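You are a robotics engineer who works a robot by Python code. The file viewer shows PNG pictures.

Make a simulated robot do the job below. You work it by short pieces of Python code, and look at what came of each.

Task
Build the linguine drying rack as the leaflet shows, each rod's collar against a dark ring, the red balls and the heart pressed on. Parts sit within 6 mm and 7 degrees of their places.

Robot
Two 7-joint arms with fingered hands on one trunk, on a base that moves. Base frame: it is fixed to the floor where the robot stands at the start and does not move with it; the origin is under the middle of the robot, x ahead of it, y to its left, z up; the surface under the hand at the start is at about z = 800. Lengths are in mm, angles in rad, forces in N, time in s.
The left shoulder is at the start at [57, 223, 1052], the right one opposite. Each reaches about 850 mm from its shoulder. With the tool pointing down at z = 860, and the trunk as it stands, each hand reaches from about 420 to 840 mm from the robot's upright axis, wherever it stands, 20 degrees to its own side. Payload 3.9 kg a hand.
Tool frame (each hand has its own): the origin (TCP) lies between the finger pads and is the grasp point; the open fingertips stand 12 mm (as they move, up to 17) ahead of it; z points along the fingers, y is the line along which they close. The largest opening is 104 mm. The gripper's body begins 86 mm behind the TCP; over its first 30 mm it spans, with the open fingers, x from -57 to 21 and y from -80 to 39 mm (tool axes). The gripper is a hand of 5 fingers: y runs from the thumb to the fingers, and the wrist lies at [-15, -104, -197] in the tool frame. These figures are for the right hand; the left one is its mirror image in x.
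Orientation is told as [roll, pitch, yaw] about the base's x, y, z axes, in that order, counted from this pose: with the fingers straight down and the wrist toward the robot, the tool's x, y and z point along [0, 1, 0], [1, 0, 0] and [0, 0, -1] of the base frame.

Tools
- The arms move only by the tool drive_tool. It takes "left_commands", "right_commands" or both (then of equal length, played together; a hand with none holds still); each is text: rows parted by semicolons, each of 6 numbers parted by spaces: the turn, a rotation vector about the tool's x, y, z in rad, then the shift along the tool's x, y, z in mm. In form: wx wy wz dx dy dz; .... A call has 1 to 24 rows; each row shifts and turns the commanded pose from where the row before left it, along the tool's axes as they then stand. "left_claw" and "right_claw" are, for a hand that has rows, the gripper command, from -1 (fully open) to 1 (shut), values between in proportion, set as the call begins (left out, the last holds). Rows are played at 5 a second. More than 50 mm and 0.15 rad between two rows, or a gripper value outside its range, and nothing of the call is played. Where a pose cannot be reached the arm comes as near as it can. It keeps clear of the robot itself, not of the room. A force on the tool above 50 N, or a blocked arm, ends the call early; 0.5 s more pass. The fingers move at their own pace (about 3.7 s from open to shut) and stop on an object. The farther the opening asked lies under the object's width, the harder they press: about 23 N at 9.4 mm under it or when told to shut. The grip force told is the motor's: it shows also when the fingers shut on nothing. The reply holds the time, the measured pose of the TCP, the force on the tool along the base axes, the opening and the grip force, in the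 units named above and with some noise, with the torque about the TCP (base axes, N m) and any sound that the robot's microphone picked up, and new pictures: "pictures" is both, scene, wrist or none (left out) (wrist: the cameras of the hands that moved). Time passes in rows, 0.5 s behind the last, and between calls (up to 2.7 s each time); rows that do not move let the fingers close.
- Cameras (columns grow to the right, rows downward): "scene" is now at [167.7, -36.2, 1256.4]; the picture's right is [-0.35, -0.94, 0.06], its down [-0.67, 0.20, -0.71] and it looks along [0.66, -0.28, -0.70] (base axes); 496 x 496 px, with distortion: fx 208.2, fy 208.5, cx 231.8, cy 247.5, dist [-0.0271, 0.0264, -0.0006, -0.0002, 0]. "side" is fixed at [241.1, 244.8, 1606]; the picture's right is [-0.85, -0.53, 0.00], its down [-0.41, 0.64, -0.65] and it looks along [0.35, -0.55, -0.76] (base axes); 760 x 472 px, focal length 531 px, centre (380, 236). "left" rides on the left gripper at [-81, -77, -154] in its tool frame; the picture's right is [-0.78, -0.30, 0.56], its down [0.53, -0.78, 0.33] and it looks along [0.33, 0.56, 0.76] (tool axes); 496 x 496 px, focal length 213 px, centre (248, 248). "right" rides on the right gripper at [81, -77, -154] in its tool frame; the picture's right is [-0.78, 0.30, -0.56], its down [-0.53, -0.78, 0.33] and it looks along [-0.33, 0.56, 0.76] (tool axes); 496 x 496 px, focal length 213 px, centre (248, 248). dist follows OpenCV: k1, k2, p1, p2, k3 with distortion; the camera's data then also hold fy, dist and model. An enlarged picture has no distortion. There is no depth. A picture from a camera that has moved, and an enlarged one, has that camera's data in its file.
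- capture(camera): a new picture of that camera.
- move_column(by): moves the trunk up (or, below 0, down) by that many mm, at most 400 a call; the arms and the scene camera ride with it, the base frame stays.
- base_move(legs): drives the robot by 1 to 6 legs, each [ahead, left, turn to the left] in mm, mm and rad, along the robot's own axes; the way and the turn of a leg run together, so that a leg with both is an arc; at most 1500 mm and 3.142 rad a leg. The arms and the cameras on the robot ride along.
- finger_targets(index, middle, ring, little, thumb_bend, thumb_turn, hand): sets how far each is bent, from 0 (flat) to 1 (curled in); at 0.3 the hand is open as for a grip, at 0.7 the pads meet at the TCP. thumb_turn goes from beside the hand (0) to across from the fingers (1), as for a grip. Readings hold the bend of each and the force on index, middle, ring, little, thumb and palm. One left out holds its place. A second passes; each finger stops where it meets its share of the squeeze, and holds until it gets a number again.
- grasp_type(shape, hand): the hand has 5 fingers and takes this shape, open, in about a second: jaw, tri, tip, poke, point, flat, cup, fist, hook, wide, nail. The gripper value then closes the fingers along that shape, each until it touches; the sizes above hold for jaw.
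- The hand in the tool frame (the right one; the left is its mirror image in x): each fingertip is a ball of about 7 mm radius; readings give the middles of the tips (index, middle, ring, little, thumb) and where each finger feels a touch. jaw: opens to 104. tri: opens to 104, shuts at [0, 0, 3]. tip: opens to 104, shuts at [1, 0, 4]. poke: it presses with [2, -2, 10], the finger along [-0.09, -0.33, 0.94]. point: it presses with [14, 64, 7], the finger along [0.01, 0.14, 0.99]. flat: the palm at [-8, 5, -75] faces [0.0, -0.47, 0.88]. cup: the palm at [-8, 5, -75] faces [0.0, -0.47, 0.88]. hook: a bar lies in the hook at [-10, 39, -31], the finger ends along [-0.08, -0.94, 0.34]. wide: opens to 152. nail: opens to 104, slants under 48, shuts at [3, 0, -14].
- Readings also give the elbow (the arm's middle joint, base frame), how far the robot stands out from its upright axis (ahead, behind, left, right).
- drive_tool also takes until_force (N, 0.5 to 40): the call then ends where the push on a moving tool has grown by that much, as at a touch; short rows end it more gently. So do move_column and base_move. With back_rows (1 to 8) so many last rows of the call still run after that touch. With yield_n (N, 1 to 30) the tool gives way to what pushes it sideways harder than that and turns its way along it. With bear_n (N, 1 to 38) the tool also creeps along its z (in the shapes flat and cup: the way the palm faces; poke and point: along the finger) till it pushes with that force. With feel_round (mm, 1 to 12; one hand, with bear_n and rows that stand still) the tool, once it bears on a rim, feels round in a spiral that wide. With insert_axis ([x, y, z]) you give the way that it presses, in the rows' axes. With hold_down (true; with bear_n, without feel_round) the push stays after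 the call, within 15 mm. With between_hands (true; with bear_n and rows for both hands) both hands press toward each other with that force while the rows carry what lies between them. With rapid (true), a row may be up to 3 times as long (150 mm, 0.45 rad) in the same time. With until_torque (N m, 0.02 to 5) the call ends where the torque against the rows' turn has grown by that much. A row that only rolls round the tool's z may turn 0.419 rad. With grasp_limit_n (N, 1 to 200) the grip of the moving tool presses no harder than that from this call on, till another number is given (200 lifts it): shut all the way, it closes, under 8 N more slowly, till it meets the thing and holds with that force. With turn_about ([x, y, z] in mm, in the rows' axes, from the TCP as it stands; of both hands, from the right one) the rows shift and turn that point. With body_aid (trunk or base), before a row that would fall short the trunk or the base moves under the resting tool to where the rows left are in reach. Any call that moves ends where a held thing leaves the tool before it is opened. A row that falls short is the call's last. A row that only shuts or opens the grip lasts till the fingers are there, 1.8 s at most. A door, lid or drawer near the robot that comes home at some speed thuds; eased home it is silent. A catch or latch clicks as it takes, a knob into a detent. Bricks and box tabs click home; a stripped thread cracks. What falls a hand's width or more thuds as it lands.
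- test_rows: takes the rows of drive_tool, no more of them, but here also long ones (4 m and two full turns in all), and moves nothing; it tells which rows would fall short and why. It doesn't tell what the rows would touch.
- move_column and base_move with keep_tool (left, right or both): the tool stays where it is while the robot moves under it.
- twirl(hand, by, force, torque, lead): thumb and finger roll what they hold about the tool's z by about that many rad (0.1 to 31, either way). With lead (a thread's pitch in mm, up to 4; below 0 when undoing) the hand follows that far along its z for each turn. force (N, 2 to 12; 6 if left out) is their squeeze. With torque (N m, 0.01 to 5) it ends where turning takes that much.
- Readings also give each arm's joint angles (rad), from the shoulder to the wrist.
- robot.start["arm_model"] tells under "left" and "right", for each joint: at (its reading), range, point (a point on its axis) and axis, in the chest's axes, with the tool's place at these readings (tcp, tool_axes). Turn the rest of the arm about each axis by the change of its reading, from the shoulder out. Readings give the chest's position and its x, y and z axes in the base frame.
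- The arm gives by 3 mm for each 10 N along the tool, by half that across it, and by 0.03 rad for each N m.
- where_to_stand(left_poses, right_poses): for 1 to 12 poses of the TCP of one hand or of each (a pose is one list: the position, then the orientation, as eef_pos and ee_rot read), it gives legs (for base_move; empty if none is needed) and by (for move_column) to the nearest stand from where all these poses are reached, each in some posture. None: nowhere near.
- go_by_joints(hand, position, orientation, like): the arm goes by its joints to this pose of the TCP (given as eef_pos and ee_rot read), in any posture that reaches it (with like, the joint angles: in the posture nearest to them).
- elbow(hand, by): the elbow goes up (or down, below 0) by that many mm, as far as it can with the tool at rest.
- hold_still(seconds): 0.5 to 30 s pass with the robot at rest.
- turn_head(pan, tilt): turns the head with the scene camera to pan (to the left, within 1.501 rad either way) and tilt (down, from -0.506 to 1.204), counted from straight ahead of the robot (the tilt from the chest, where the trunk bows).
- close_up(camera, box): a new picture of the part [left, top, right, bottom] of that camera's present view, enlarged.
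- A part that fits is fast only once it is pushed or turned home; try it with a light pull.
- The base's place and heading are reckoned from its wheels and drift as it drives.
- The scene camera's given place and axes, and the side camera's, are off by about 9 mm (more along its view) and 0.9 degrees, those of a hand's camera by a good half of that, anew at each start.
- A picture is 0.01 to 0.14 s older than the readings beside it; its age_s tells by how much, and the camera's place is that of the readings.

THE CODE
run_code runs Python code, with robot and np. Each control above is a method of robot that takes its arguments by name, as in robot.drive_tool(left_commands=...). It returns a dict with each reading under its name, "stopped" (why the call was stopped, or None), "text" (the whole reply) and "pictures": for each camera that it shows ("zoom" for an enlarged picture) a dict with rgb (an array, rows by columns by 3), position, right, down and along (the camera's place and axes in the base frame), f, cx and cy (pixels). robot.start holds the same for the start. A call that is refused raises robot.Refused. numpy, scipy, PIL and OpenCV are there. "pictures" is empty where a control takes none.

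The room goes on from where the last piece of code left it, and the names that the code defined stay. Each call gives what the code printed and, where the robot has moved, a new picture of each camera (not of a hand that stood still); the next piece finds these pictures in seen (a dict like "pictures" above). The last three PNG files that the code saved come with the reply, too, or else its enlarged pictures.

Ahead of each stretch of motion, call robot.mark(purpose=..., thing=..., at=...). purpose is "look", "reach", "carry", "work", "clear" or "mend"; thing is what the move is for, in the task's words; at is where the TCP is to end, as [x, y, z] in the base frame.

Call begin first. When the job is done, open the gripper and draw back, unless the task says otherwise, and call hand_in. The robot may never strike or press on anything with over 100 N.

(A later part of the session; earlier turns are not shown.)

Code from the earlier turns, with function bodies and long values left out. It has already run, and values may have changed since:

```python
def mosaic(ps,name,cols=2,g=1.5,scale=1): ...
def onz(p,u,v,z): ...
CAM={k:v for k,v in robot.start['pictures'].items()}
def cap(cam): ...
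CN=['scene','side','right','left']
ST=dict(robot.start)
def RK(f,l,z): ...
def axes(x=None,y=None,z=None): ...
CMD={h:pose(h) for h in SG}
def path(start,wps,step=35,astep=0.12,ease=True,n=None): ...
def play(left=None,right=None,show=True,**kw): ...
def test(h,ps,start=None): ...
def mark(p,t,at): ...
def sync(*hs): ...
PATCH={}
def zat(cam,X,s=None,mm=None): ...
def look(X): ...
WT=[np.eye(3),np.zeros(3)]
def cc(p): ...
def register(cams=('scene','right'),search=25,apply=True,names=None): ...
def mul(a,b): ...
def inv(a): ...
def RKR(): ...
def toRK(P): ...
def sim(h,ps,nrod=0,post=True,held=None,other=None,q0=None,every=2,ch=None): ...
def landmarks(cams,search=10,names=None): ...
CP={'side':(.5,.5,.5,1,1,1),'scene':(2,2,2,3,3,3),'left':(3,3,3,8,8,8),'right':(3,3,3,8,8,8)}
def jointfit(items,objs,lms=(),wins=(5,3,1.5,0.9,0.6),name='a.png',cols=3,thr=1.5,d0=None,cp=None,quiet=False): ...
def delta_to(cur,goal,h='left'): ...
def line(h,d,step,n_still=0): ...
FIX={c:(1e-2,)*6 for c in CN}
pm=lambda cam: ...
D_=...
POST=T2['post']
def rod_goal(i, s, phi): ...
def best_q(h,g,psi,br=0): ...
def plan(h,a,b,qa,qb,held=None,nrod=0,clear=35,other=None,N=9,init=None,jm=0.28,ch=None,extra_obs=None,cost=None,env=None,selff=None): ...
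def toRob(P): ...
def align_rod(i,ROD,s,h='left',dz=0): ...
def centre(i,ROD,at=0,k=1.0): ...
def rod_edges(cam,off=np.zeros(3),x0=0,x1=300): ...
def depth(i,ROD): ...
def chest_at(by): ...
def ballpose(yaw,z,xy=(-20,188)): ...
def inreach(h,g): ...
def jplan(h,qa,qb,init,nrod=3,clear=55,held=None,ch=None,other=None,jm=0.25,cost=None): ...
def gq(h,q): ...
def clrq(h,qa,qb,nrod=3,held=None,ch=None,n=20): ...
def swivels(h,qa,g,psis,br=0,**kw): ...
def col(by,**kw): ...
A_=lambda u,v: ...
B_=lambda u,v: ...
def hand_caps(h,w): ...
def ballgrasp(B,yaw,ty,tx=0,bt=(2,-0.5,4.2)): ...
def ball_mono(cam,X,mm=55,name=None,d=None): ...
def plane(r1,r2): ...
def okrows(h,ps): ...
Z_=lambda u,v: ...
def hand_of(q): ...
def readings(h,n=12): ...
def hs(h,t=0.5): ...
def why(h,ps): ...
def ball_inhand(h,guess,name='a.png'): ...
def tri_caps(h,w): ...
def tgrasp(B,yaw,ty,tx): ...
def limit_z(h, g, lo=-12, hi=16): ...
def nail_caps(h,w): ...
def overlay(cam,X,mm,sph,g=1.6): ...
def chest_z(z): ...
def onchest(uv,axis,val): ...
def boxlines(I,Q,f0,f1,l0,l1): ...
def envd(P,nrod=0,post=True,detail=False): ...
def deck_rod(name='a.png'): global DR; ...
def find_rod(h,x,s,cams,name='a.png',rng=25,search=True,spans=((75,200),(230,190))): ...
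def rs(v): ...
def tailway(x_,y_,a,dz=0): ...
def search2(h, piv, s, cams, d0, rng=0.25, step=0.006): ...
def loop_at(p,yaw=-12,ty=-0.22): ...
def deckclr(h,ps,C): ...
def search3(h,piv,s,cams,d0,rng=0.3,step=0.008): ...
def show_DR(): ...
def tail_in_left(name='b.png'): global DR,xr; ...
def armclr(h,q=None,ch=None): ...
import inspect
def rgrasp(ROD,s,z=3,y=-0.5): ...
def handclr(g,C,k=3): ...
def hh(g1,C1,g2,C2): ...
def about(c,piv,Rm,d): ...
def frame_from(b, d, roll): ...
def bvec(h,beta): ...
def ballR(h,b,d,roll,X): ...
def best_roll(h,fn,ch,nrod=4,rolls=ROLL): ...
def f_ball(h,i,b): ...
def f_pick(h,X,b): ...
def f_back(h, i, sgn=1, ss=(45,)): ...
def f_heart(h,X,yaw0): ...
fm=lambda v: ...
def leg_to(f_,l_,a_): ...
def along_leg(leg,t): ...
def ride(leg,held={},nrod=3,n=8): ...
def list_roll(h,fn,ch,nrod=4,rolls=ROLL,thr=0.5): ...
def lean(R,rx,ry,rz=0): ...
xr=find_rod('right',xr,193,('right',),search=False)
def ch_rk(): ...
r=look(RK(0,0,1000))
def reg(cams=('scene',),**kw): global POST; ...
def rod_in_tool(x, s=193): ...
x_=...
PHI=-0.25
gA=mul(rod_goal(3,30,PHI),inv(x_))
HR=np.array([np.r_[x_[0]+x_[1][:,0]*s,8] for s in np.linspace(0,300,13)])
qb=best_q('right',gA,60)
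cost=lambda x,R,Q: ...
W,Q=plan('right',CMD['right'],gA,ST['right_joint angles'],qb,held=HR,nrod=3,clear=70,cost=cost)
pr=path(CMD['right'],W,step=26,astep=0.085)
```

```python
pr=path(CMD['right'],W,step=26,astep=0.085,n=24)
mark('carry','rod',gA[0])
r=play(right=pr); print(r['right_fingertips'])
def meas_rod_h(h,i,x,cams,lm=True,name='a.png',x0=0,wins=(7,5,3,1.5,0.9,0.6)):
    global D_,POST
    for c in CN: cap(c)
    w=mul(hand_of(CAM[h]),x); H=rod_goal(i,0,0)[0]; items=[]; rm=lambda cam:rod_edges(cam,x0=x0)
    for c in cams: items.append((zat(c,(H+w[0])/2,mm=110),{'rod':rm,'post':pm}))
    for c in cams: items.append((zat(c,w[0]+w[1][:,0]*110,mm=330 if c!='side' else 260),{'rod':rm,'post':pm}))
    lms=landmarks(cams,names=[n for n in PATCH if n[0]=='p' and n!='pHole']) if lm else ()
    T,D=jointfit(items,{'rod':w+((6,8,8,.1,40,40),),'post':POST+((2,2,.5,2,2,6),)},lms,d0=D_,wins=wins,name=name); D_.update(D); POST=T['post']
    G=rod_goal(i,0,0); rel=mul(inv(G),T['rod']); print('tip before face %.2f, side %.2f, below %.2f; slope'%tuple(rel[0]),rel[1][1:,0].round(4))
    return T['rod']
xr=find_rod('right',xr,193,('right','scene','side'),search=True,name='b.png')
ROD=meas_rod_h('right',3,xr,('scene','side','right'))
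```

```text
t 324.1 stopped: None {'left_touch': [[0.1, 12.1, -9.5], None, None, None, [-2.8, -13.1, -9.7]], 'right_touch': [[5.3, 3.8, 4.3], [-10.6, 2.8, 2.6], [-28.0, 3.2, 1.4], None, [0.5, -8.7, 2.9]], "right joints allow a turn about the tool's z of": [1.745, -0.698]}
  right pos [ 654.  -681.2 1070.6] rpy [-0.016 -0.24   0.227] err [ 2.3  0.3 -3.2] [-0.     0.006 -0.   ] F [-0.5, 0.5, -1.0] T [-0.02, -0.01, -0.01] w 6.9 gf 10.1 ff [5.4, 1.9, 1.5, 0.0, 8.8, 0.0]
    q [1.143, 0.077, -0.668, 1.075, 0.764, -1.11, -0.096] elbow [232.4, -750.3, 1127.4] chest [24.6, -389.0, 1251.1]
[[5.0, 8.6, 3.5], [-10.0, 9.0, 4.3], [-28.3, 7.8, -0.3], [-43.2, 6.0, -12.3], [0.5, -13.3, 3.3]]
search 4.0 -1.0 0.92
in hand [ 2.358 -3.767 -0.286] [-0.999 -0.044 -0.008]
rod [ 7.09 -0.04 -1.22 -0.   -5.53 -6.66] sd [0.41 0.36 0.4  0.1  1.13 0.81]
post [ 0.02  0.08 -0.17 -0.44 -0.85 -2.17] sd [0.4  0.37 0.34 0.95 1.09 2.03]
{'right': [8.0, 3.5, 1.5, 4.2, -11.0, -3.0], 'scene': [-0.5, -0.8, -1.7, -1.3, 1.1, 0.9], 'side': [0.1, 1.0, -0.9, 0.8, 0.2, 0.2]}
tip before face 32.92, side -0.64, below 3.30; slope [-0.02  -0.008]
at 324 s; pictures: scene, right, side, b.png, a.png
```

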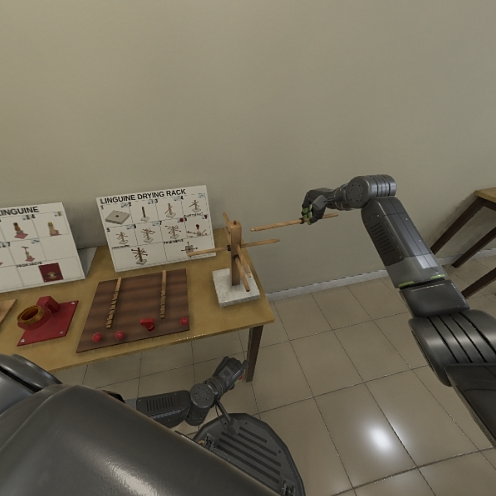

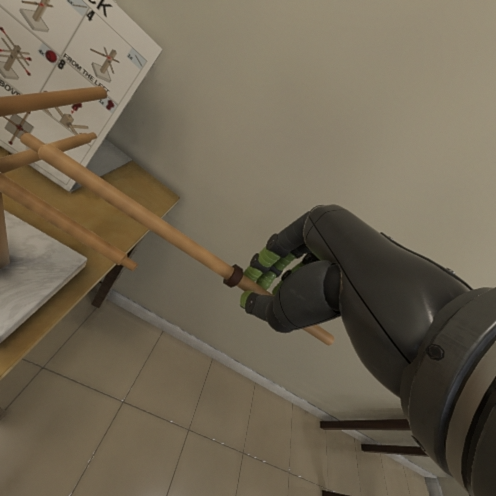

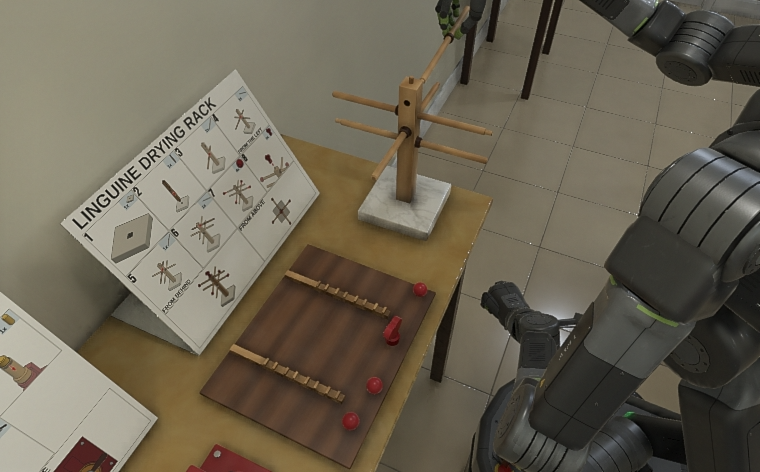

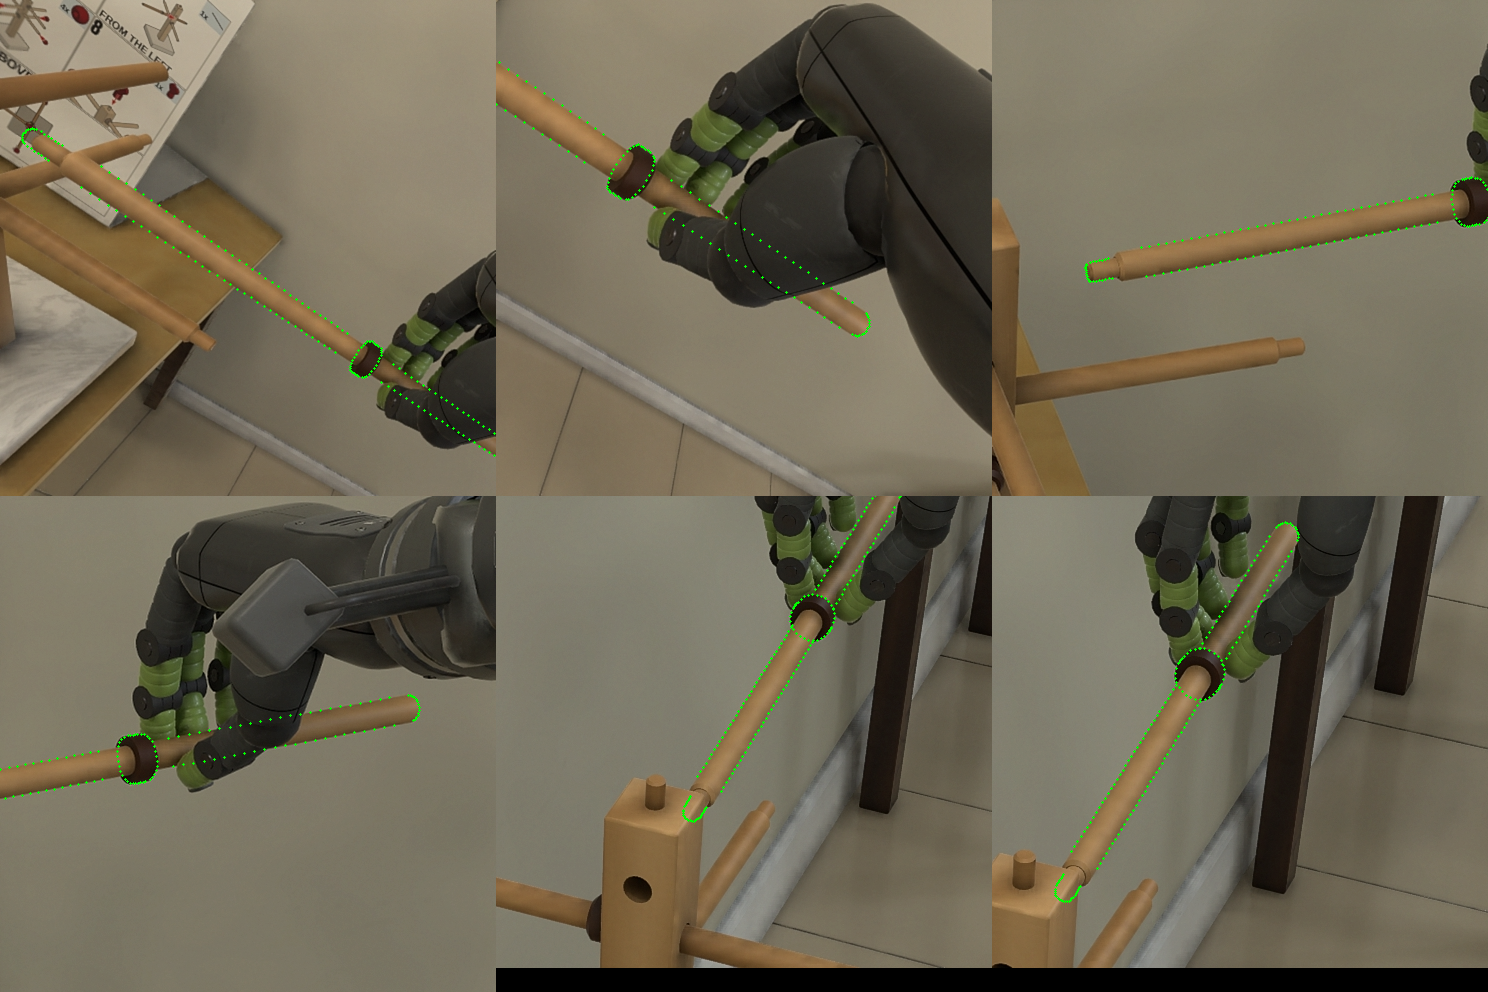

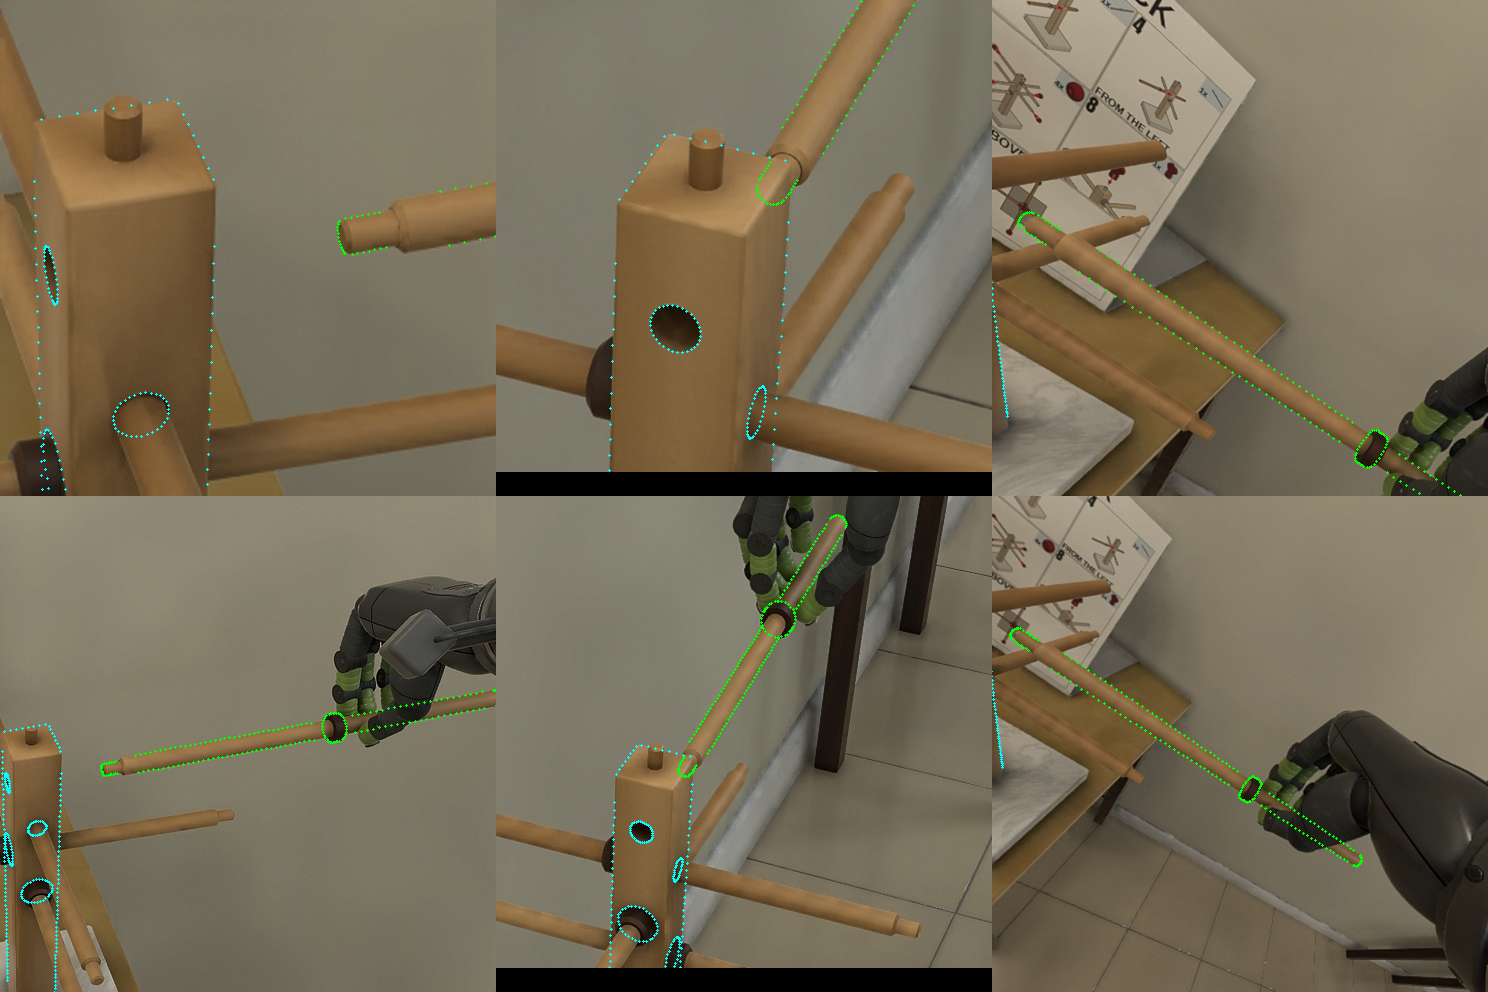

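```python
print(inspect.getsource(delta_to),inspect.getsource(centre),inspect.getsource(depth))
xw=mul(inv(hand_of(CAM['right'])),ROD)
g,dirn=align_rod(3,ROD,6,'right')
mark('work','rod',RK(0,-41,1072))
r=play(right=path(CMD['right'],[g],step=8))
ROD=meas_rod_h('right',3,xw,('scene','side','right'),wins=(4,3,1.5,.9,.6)); xw=mul(inv(hand_of(CAM['right'])),ROD)
```

```text
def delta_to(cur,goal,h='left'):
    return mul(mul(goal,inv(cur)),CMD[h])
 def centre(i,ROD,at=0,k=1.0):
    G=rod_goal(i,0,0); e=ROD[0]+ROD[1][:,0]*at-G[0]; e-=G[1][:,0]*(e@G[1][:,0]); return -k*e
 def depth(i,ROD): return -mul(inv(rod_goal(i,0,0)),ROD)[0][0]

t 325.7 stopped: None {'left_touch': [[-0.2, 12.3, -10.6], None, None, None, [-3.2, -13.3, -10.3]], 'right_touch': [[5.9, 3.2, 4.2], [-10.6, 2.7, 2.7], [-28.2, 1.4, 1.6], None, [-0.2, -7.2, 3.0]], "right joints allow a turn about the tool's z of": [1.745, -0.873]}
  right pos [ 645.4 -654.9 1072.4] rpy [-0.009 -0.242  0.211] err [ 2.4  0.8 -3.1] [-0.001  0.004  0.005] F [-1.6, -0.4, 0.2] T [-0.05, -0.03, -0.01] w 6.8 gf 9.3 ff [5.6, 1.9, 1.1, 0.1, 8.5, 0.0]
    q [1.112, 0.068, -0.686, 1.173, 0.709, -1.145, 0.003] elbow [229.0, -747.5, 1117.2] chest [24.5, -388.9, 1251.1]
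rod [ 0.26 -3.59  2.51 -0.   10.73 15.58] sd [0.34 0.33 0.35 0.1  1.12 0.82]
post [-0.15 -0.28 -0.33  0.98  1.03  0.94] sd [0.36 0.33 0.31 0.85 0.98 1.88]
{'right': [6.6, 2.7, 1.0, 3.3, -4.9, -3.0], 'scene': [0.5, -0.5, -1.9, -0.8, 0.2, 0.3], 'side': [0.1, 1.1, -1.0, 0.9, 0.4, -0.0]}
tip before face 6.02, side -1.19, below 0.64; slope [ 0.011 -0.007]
at 326 s; pictures: scene, right, side, a.png
```

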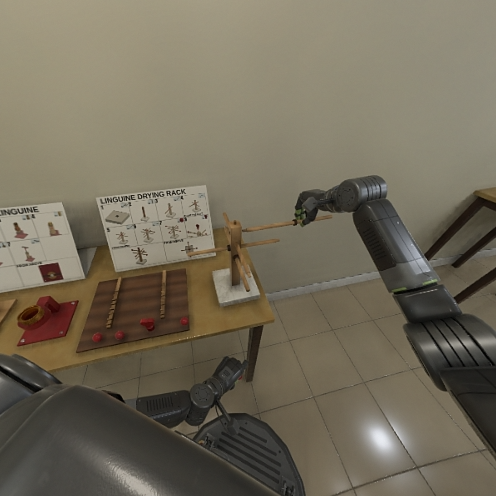

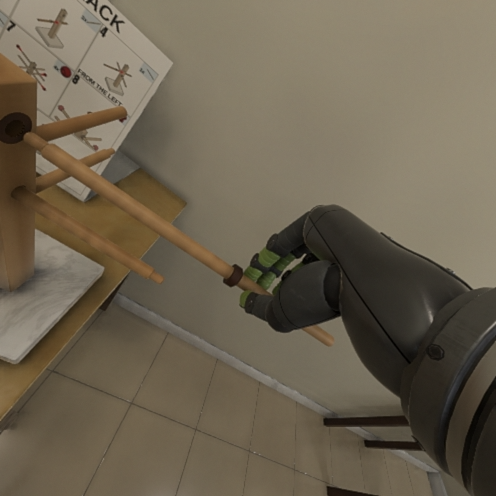

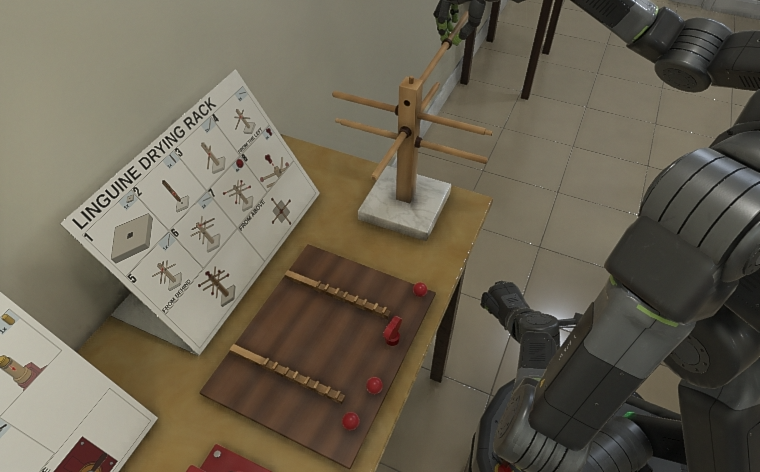

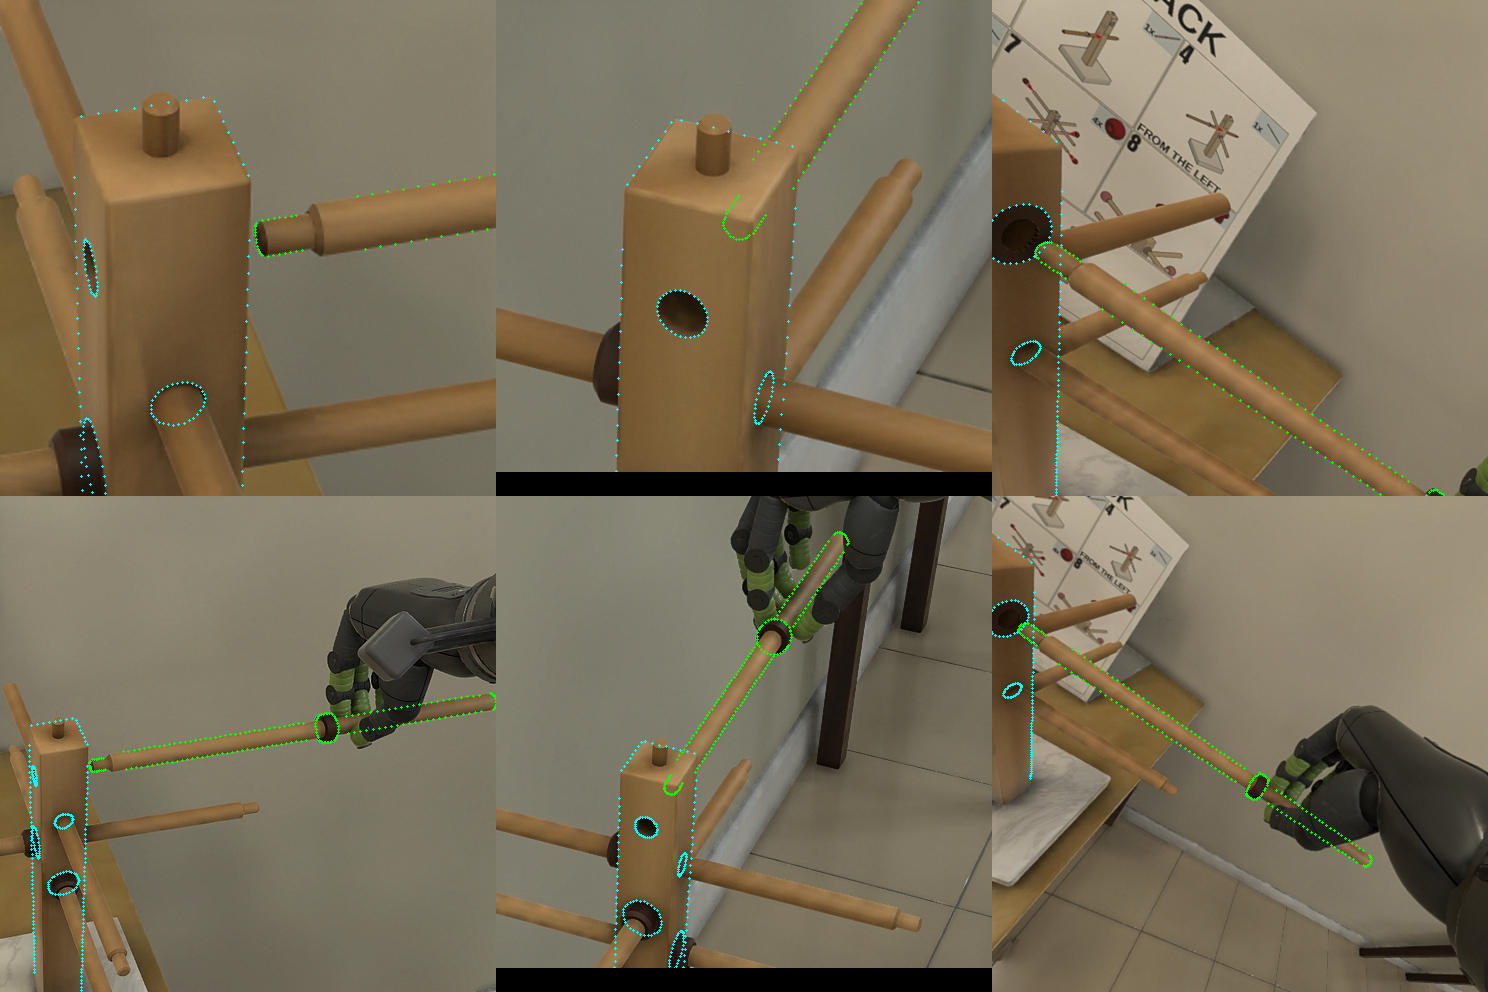

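```python
def step_in_h(h,i,ROD,x,to,cams,step=2.5,n_still=0,name='a.png',uf=2):
    dirn=-rod_goal(i,0,0)[1][:,0]; c=centre(i,ROD,13); c0=CMD[h]; g1=(c0[0]+c+dirn*min(1.5,to-depth(i,ROD)),c0[1]); g2=(c0[0]+c+dirn*(to-depth(i,ROD)),c0[1])
    r=play(**{h:[g1]+path(g1,[g2],step=step,ease=False)+[g2]*n_still},until_force=uf); print(r[h+'_fingertips'])
    ROD=meas_rod_h(h,i,x,cams,x0=to+2,wins=(4,3,2,1.5,.9,.6),name=name); x=mul(inv(hand_of(CAM[h])),ROD); print('in hand',x[0],x[1][:,0]); return r,ROD,x
r,ROD,xw=step_in_h('right',3,ROD,xw,9,('scene','side','right'))
mosaic([zat('right',rod_goal(3,0,0)[0],s=70),zat('scene',rod_goal(3,0,0)[0],mm=70)],'c.png',g=1.4)
```

```text
t 327.5 stopped: None {'left_touch': [[-0.2, 11.9, -9.9], None, None, None, [-3.1, -13.4, -10.0]], 'right_touch': [[6.0, 3.9, 4.1], [-10.2, 2.6, 2.9], [-28.4, 1.9, 1.9], None, [-0.3, -8.1, 2.6]], "right joints allow a turn about the tool's z of": [1.745, -0.873]}
  right pos [ 640.3 -640.7 1074.1] rpy [-0.012 -0.241  0.203] err [ 0.8  0.3 -1.9] [-0.004  0.004 -0.003] F [0.1, 0.5, 0.0] T [-0.01, -0.02, -0.03] w 6.8 gf 9.8 ff [5.6, 1.9, 1.0, 0.0, 8.5, 0.0]
    q [1.101, 0.058, -0.698, 1.213, 0.674, -1.166, 0.052] elbow [228.7, -742.0, 1115.2] chest [24.6, -388.8, 1251.1]
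[[5.0, 8.6, 3.5], [-10.0, 9.0, 4.3], [-28.3, 7.8, -0.3], [-43.2, 6.0, -12.3], [0.5, -13.3, 3.3]]
rod [-0.18 -0.92 -0.84 -0.    4.24 -0.29] sd [0.43 0.34 0.4  0.1  1.5  1.  ]
post [ 0.04 -0.15 -0.14 -0.21  0.02  0.69] sd [0.36 0.33 0.32 0.86 1.01 1.74]
{'right': [8.4, 1.9, 1.1, 3.4, -6.0, -5.1], 'scene': [1.1, 0.3, -1.5, 0.2, -0.4, -0.7], 'side': [-0.0, 1.0, -0.9, 0.8, 0.4, 0.3]}
tip before face -9.67, side -1.40, below -0.13; slope [ 0.021 -0.012]
in hand [187.836   8.976   1.59 ] [-0.998 -0.053 -0.017]
at 327 s; pictures: scene, right, side, a.png, c.png
```

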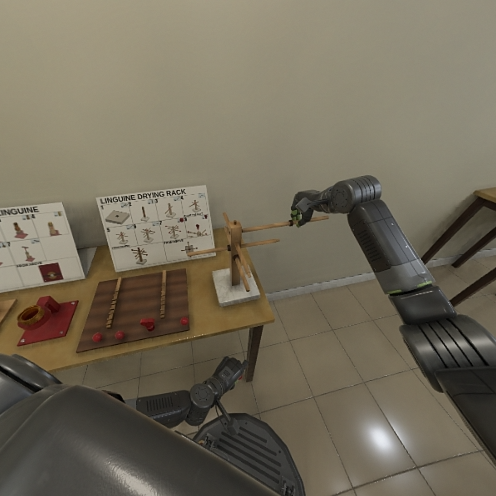

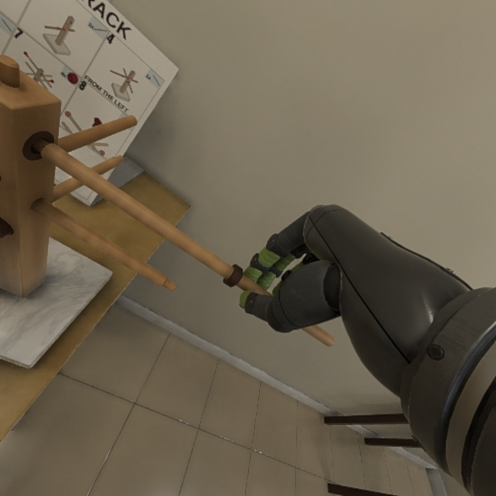

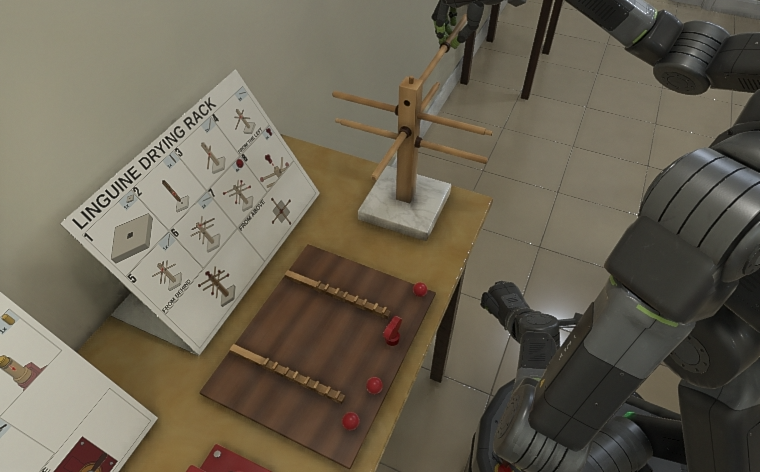

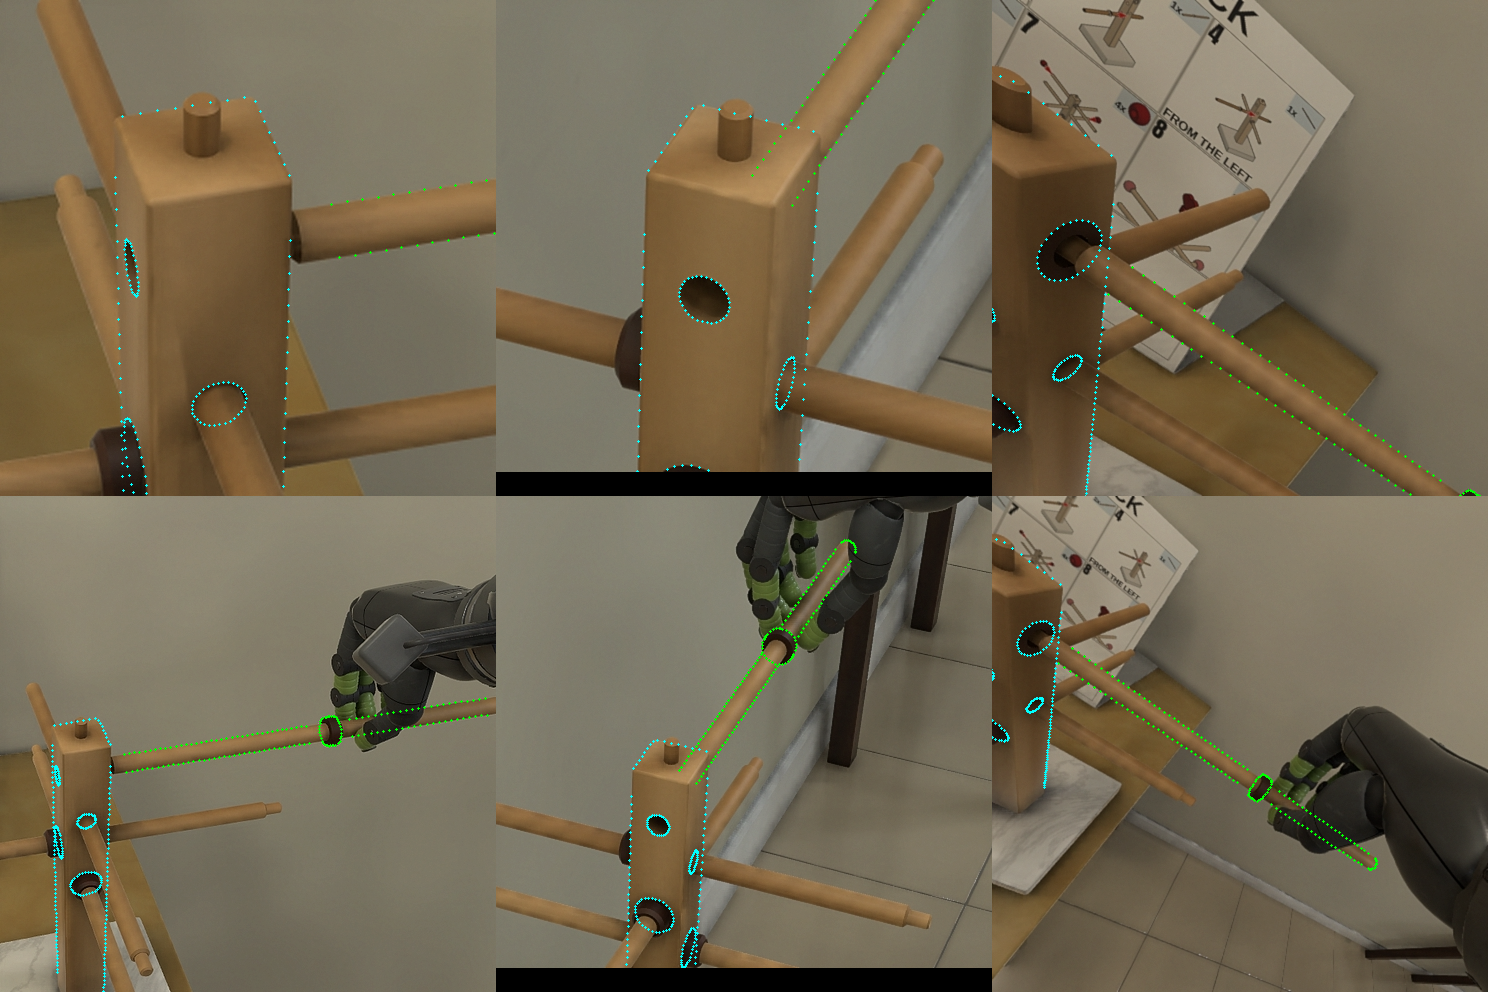

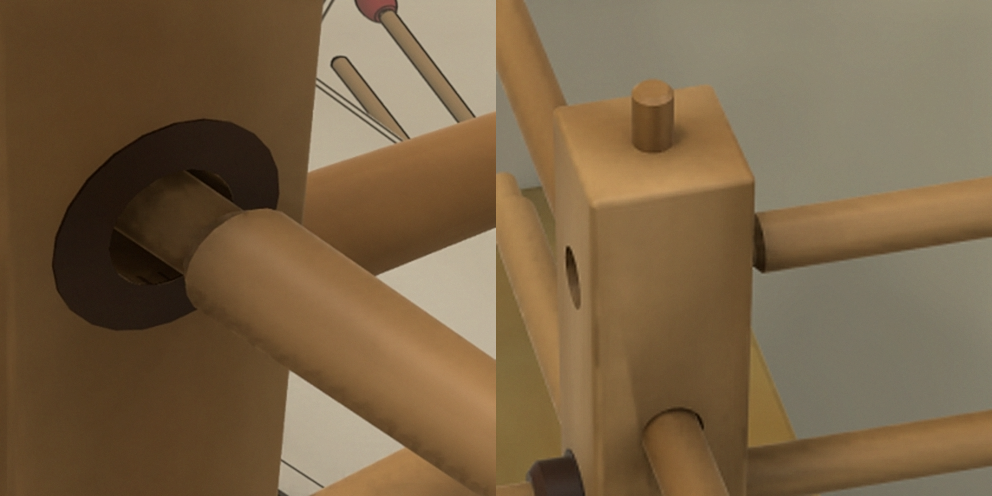

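```python
g,dirn=align_rod(3,ROD,-10.5,'right')
g2=(g[0]+dirn*7.5,g[1])
r=play(right=[g,g]+path(g,[g2],step=1.5,ease=False),until_force=2); print(r['right_fingertips'])
ROD=meas_rod_h('right',3,xw,('scene','side','right'),x0=20,wins=(4,3,2,1.5,.9,.6)); xw=mul(inv(hand_of(CAM['right'])),ROD); print(xw[0],xw[1][:,0])
mosaic([zat('right',rod_goal(3,0,0)[0],s=70),zat('scene',rod_goal(3,0,0)[0],mm=70)],'c.png',g=1.4)
```

```text
t 329.6 stopped: None {'left_touch': [[-0.1, 12.3, -10.0], None, None, None, [-3.2, -12.9, -10.0]], 'right_touch': [[6.0, 3.7, 3.3], [-9.3, 2.1, 3.5], [-27.9, 1.9, 1.6], None, [0.3, -8.0, 3.0]], "right joints allow a turn about the tool's z of": [1.745, -0.873]}
  right pos [ 643.3 -632.9 1072.2] rpy [ 0.001 -0.244  0.22 ] err [ 2.5 -0.4 -1.4] [-0.003  0.002 -0.004] F [0.0, 0.5, -0.2] T [-0.02, 0.01, 0.0] w 6.9 gf 9.9 ff [5.9, 1.8, 1.2, 0.0, 8.8, 0.0]
    q [1.098, 0.045, -0.698, 1.203, 0.689, -1.155, 0.038] elbow [227.6, -738.6, 1114.6] chest [24.6, -388.8, 1251.1]
[[5.0, 8.6, 3.5], [-11.3, 8.8, 4.7], [-28.3, 7.8, -0.3], [-43.2, 6.0, -12.3], [0.5, -13.3, 3.3]]
rod [-0.38  1.18  1.12 -0.   -0.    0.37] sd [0.38 0.33 0.38 0.1  1.34 0.95]
post [ 0.02 -0.08 -0.16  0.5   0.3   0.87] sd [0.36 0.32 0.3  0.82 0.95 1.69]
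{'right': [7.4, 3.0, 1.2, 3.2, -7.3, -4.7], 'scene': [1.6, 0.4, -1.3, 0.4, -1.0, -0.5], 'side': [-0.1, 1.1, -1.0, 0.8, 0.5, 0.3]}
tip before face -18.16, side 0.12, below -0.04; slope [ 0.001 -0.001]
[188.263   7.811   2.715] [-0.998 -0.053 -0.017]
at 330 s; pictures: scene, right, side, a.png, c.png
```

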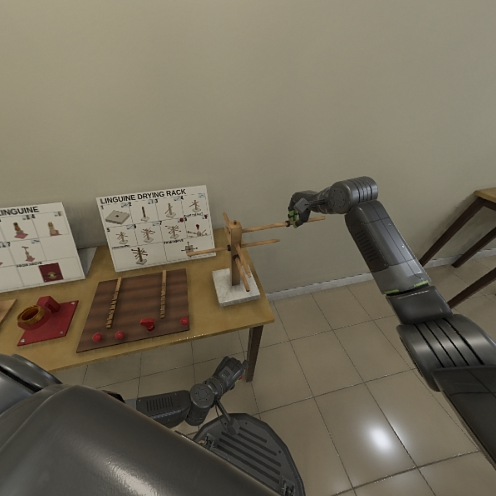

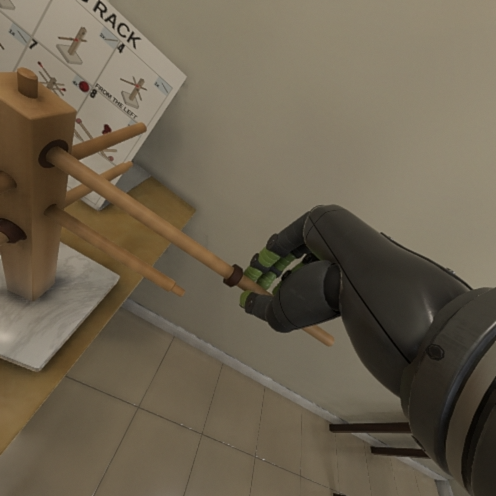

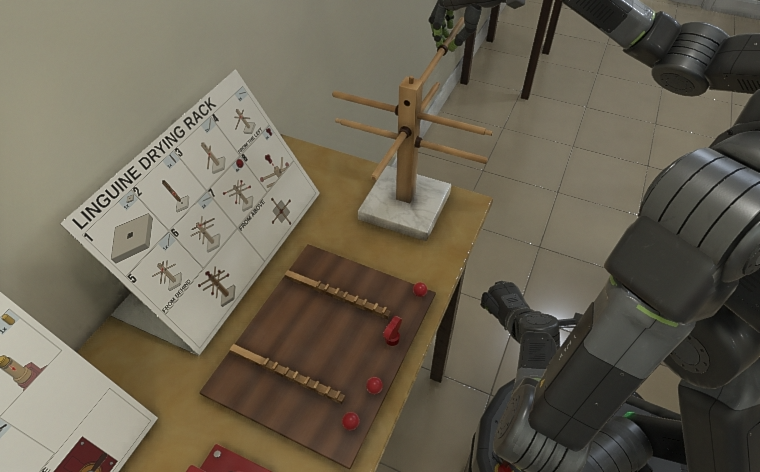

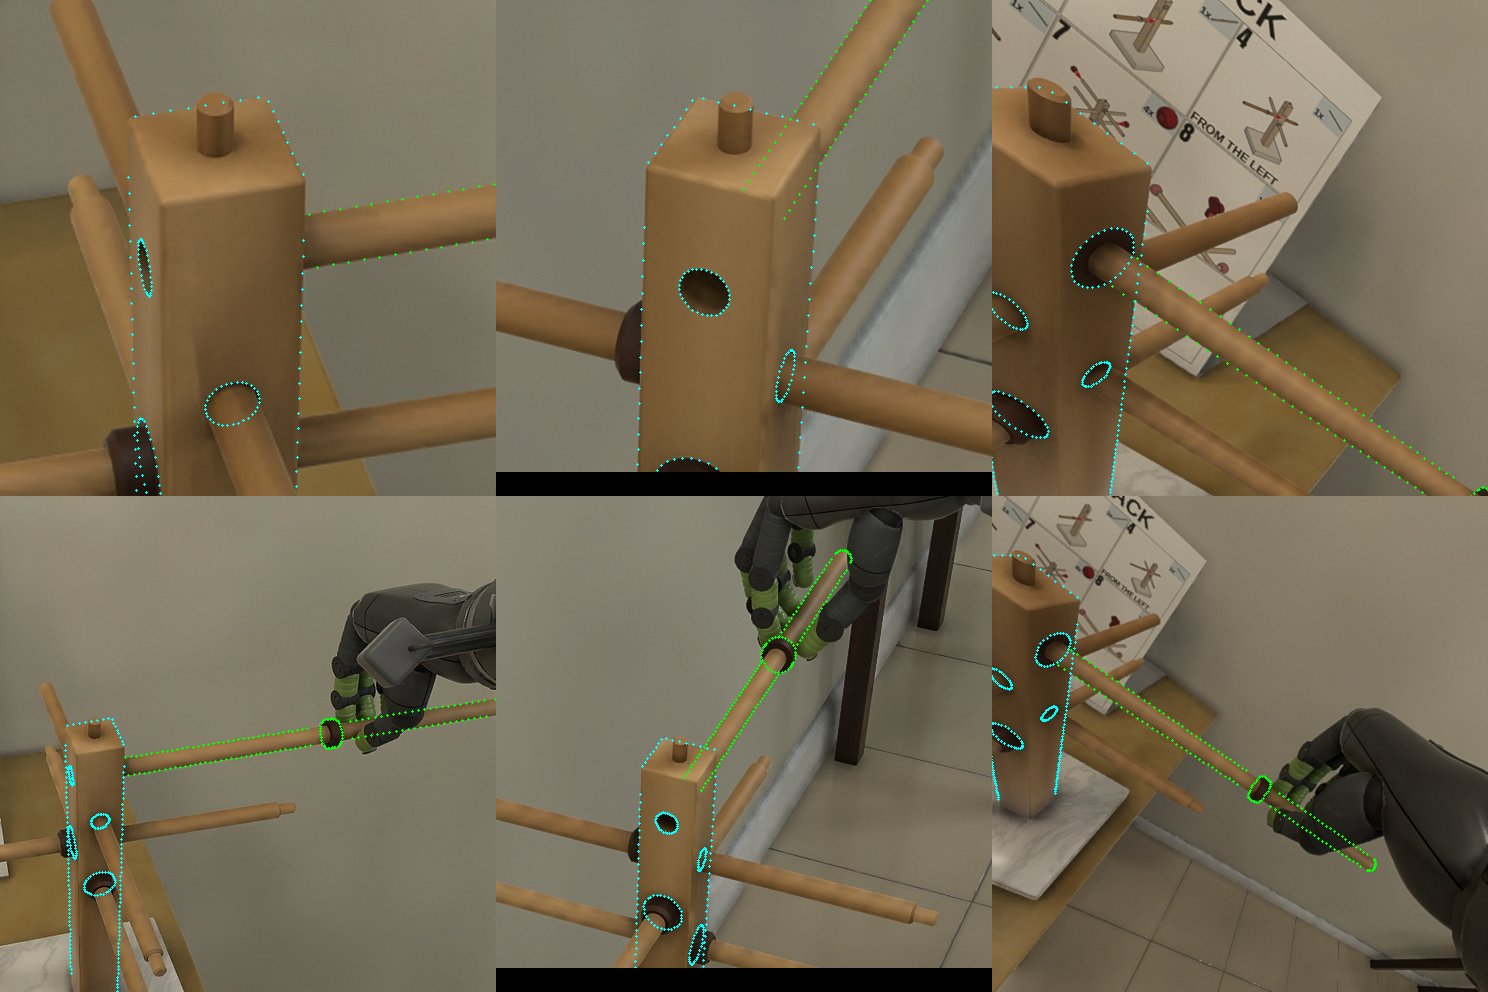

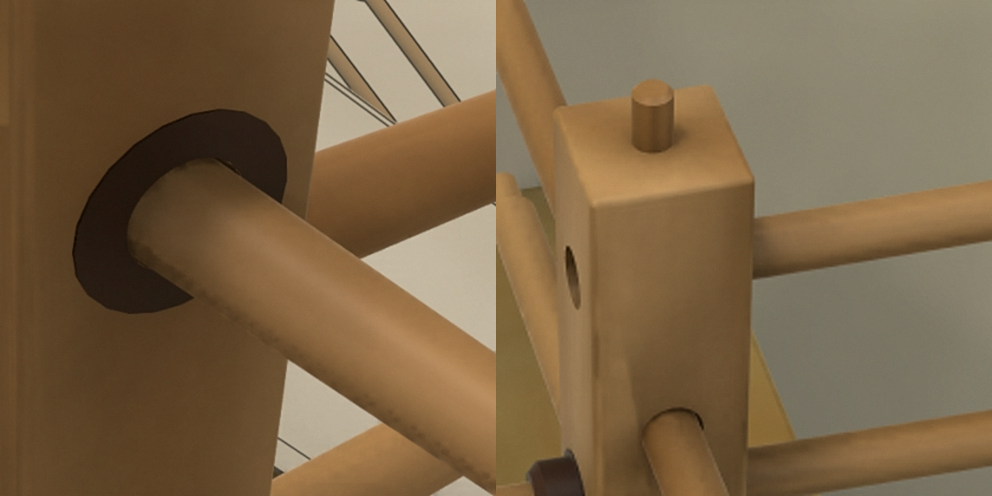

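```python
dirn=-rod_goal(3,0,0)[1][:,0]
ps=line('right',dirn*152,4.5); test('right',ps); sim('right',ps,3,every=11)
r=play(right=line('right',dirn*90,4.5),until_force=2.5); print(r['right_fingertips'])
ROD=meas_rod_h('right',3,xw,('scene','side','right'),x0=0,wins=(4,3,2,1.5,.9,.6)); xw=mul(inv(hand_of(CAM['right'])),ROD); print(xw[0],xw[1][:,0],depth(3,ROD),centre(3,ROD,193)@RKR())
```

```text
every row is in reach
0 [  -0. -185. 1074.] [ 1.1   0.05 -0.71  1.21  0.69 -1.15  0.05] m0.45  [(47, 'rod2', 10), (99, 'self', 0), (146, 'post', 11)]
11 [  -0. -135. 1074.] [ 1.11  0.03 -0.83  1.28  0.66 -1.15  0.21] m0.43  [(41, 'rod2', 10), (97, 'post', 11), (99, 'self', 0)]
22 [  -1.  -86. 1073.] [ 1.14 -0.   -0.95  1.33  0.64 -1.15  0.37] m0.40  [(41, 'rod2', 10), (48, 'post', 11), (70, 'rod3', 6)]
33 [  -1.  -37. 1073.] [ 1.18 -0.05 -1.06  1.35  0.61 -1.16  0.52] m0.35  [(0, 'post', 11), (29, 'rod3', 6), (41, 'rod2', 10)]
t 334.2 stopped: None {'left_touch': [[0.6, 12.5, -9.9], None, None, None, [-2.8, -12.2, -10.3]], 'right_touch': [[5.7, 3.9, 3.6], [-9.6, 3.2, 2.3], [-27.2, 1.8, 1.8], None, [0.5, -8.0, 2.7]], "right joints allow a turn about the tool's z of": [1.222, -1.222]}
  right pos [ 626.6 -542.7 1070. ] rpy [-0.001 -0.244  0.22 ] err [ 0.6  1.  -3.5] [-0.005  0.002 -0.005] F [0.8, -0.6, 0.1] T [-0.02, 0.0, -0.04] w 8.6 gf 9.8 ff [7.0, 1.5, 1.2, 0.0, 9.0, 0.1]
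    q [1.096, -0.021, -0.86, 1.323, 0.592, -1.189, 0.295] elbow [238.4, -716.9, 1113.3] chest [23.8, -387.4, 1248.7]
[[5.3, 7.3, 4.2], [-9.6, 9.1, 2.7], [-27.2, 6.4, 0.3], [-43.2, 6.0, -12.3], [-0.4, -14.0, 1.5]]
rod [ 1.4  -1.45 -0.91 -0.   -4.26  4.55] sd [0.28 0.28 0.31 0.1  0.97 0.72]
post [ 0.29 -0.18 -0.2   1.09 -0.06 -0.96] sd [0.34 0.3  0.3  0.84 0.87 1.74]
{'right': [7.6, 2.8, 1.4, 3.5, -6.4, -5.7], 'scene': [3.1, -0.1, -0.4, -0.0, -2.8, -0.4], 'side': [-0.3, 1.2, -0.8, 1.2, 0.6, 0.0]}
tip before face -108.62, side -0.04, below -0.14; slope [0.004 0.004]
[186.805   9.191   1.784] [-0.998 -0.058 -0.013] 108.62339444100968 [0.76  0.001 0.707]
at 334 s; pictures: scene, right, side, a.png
```

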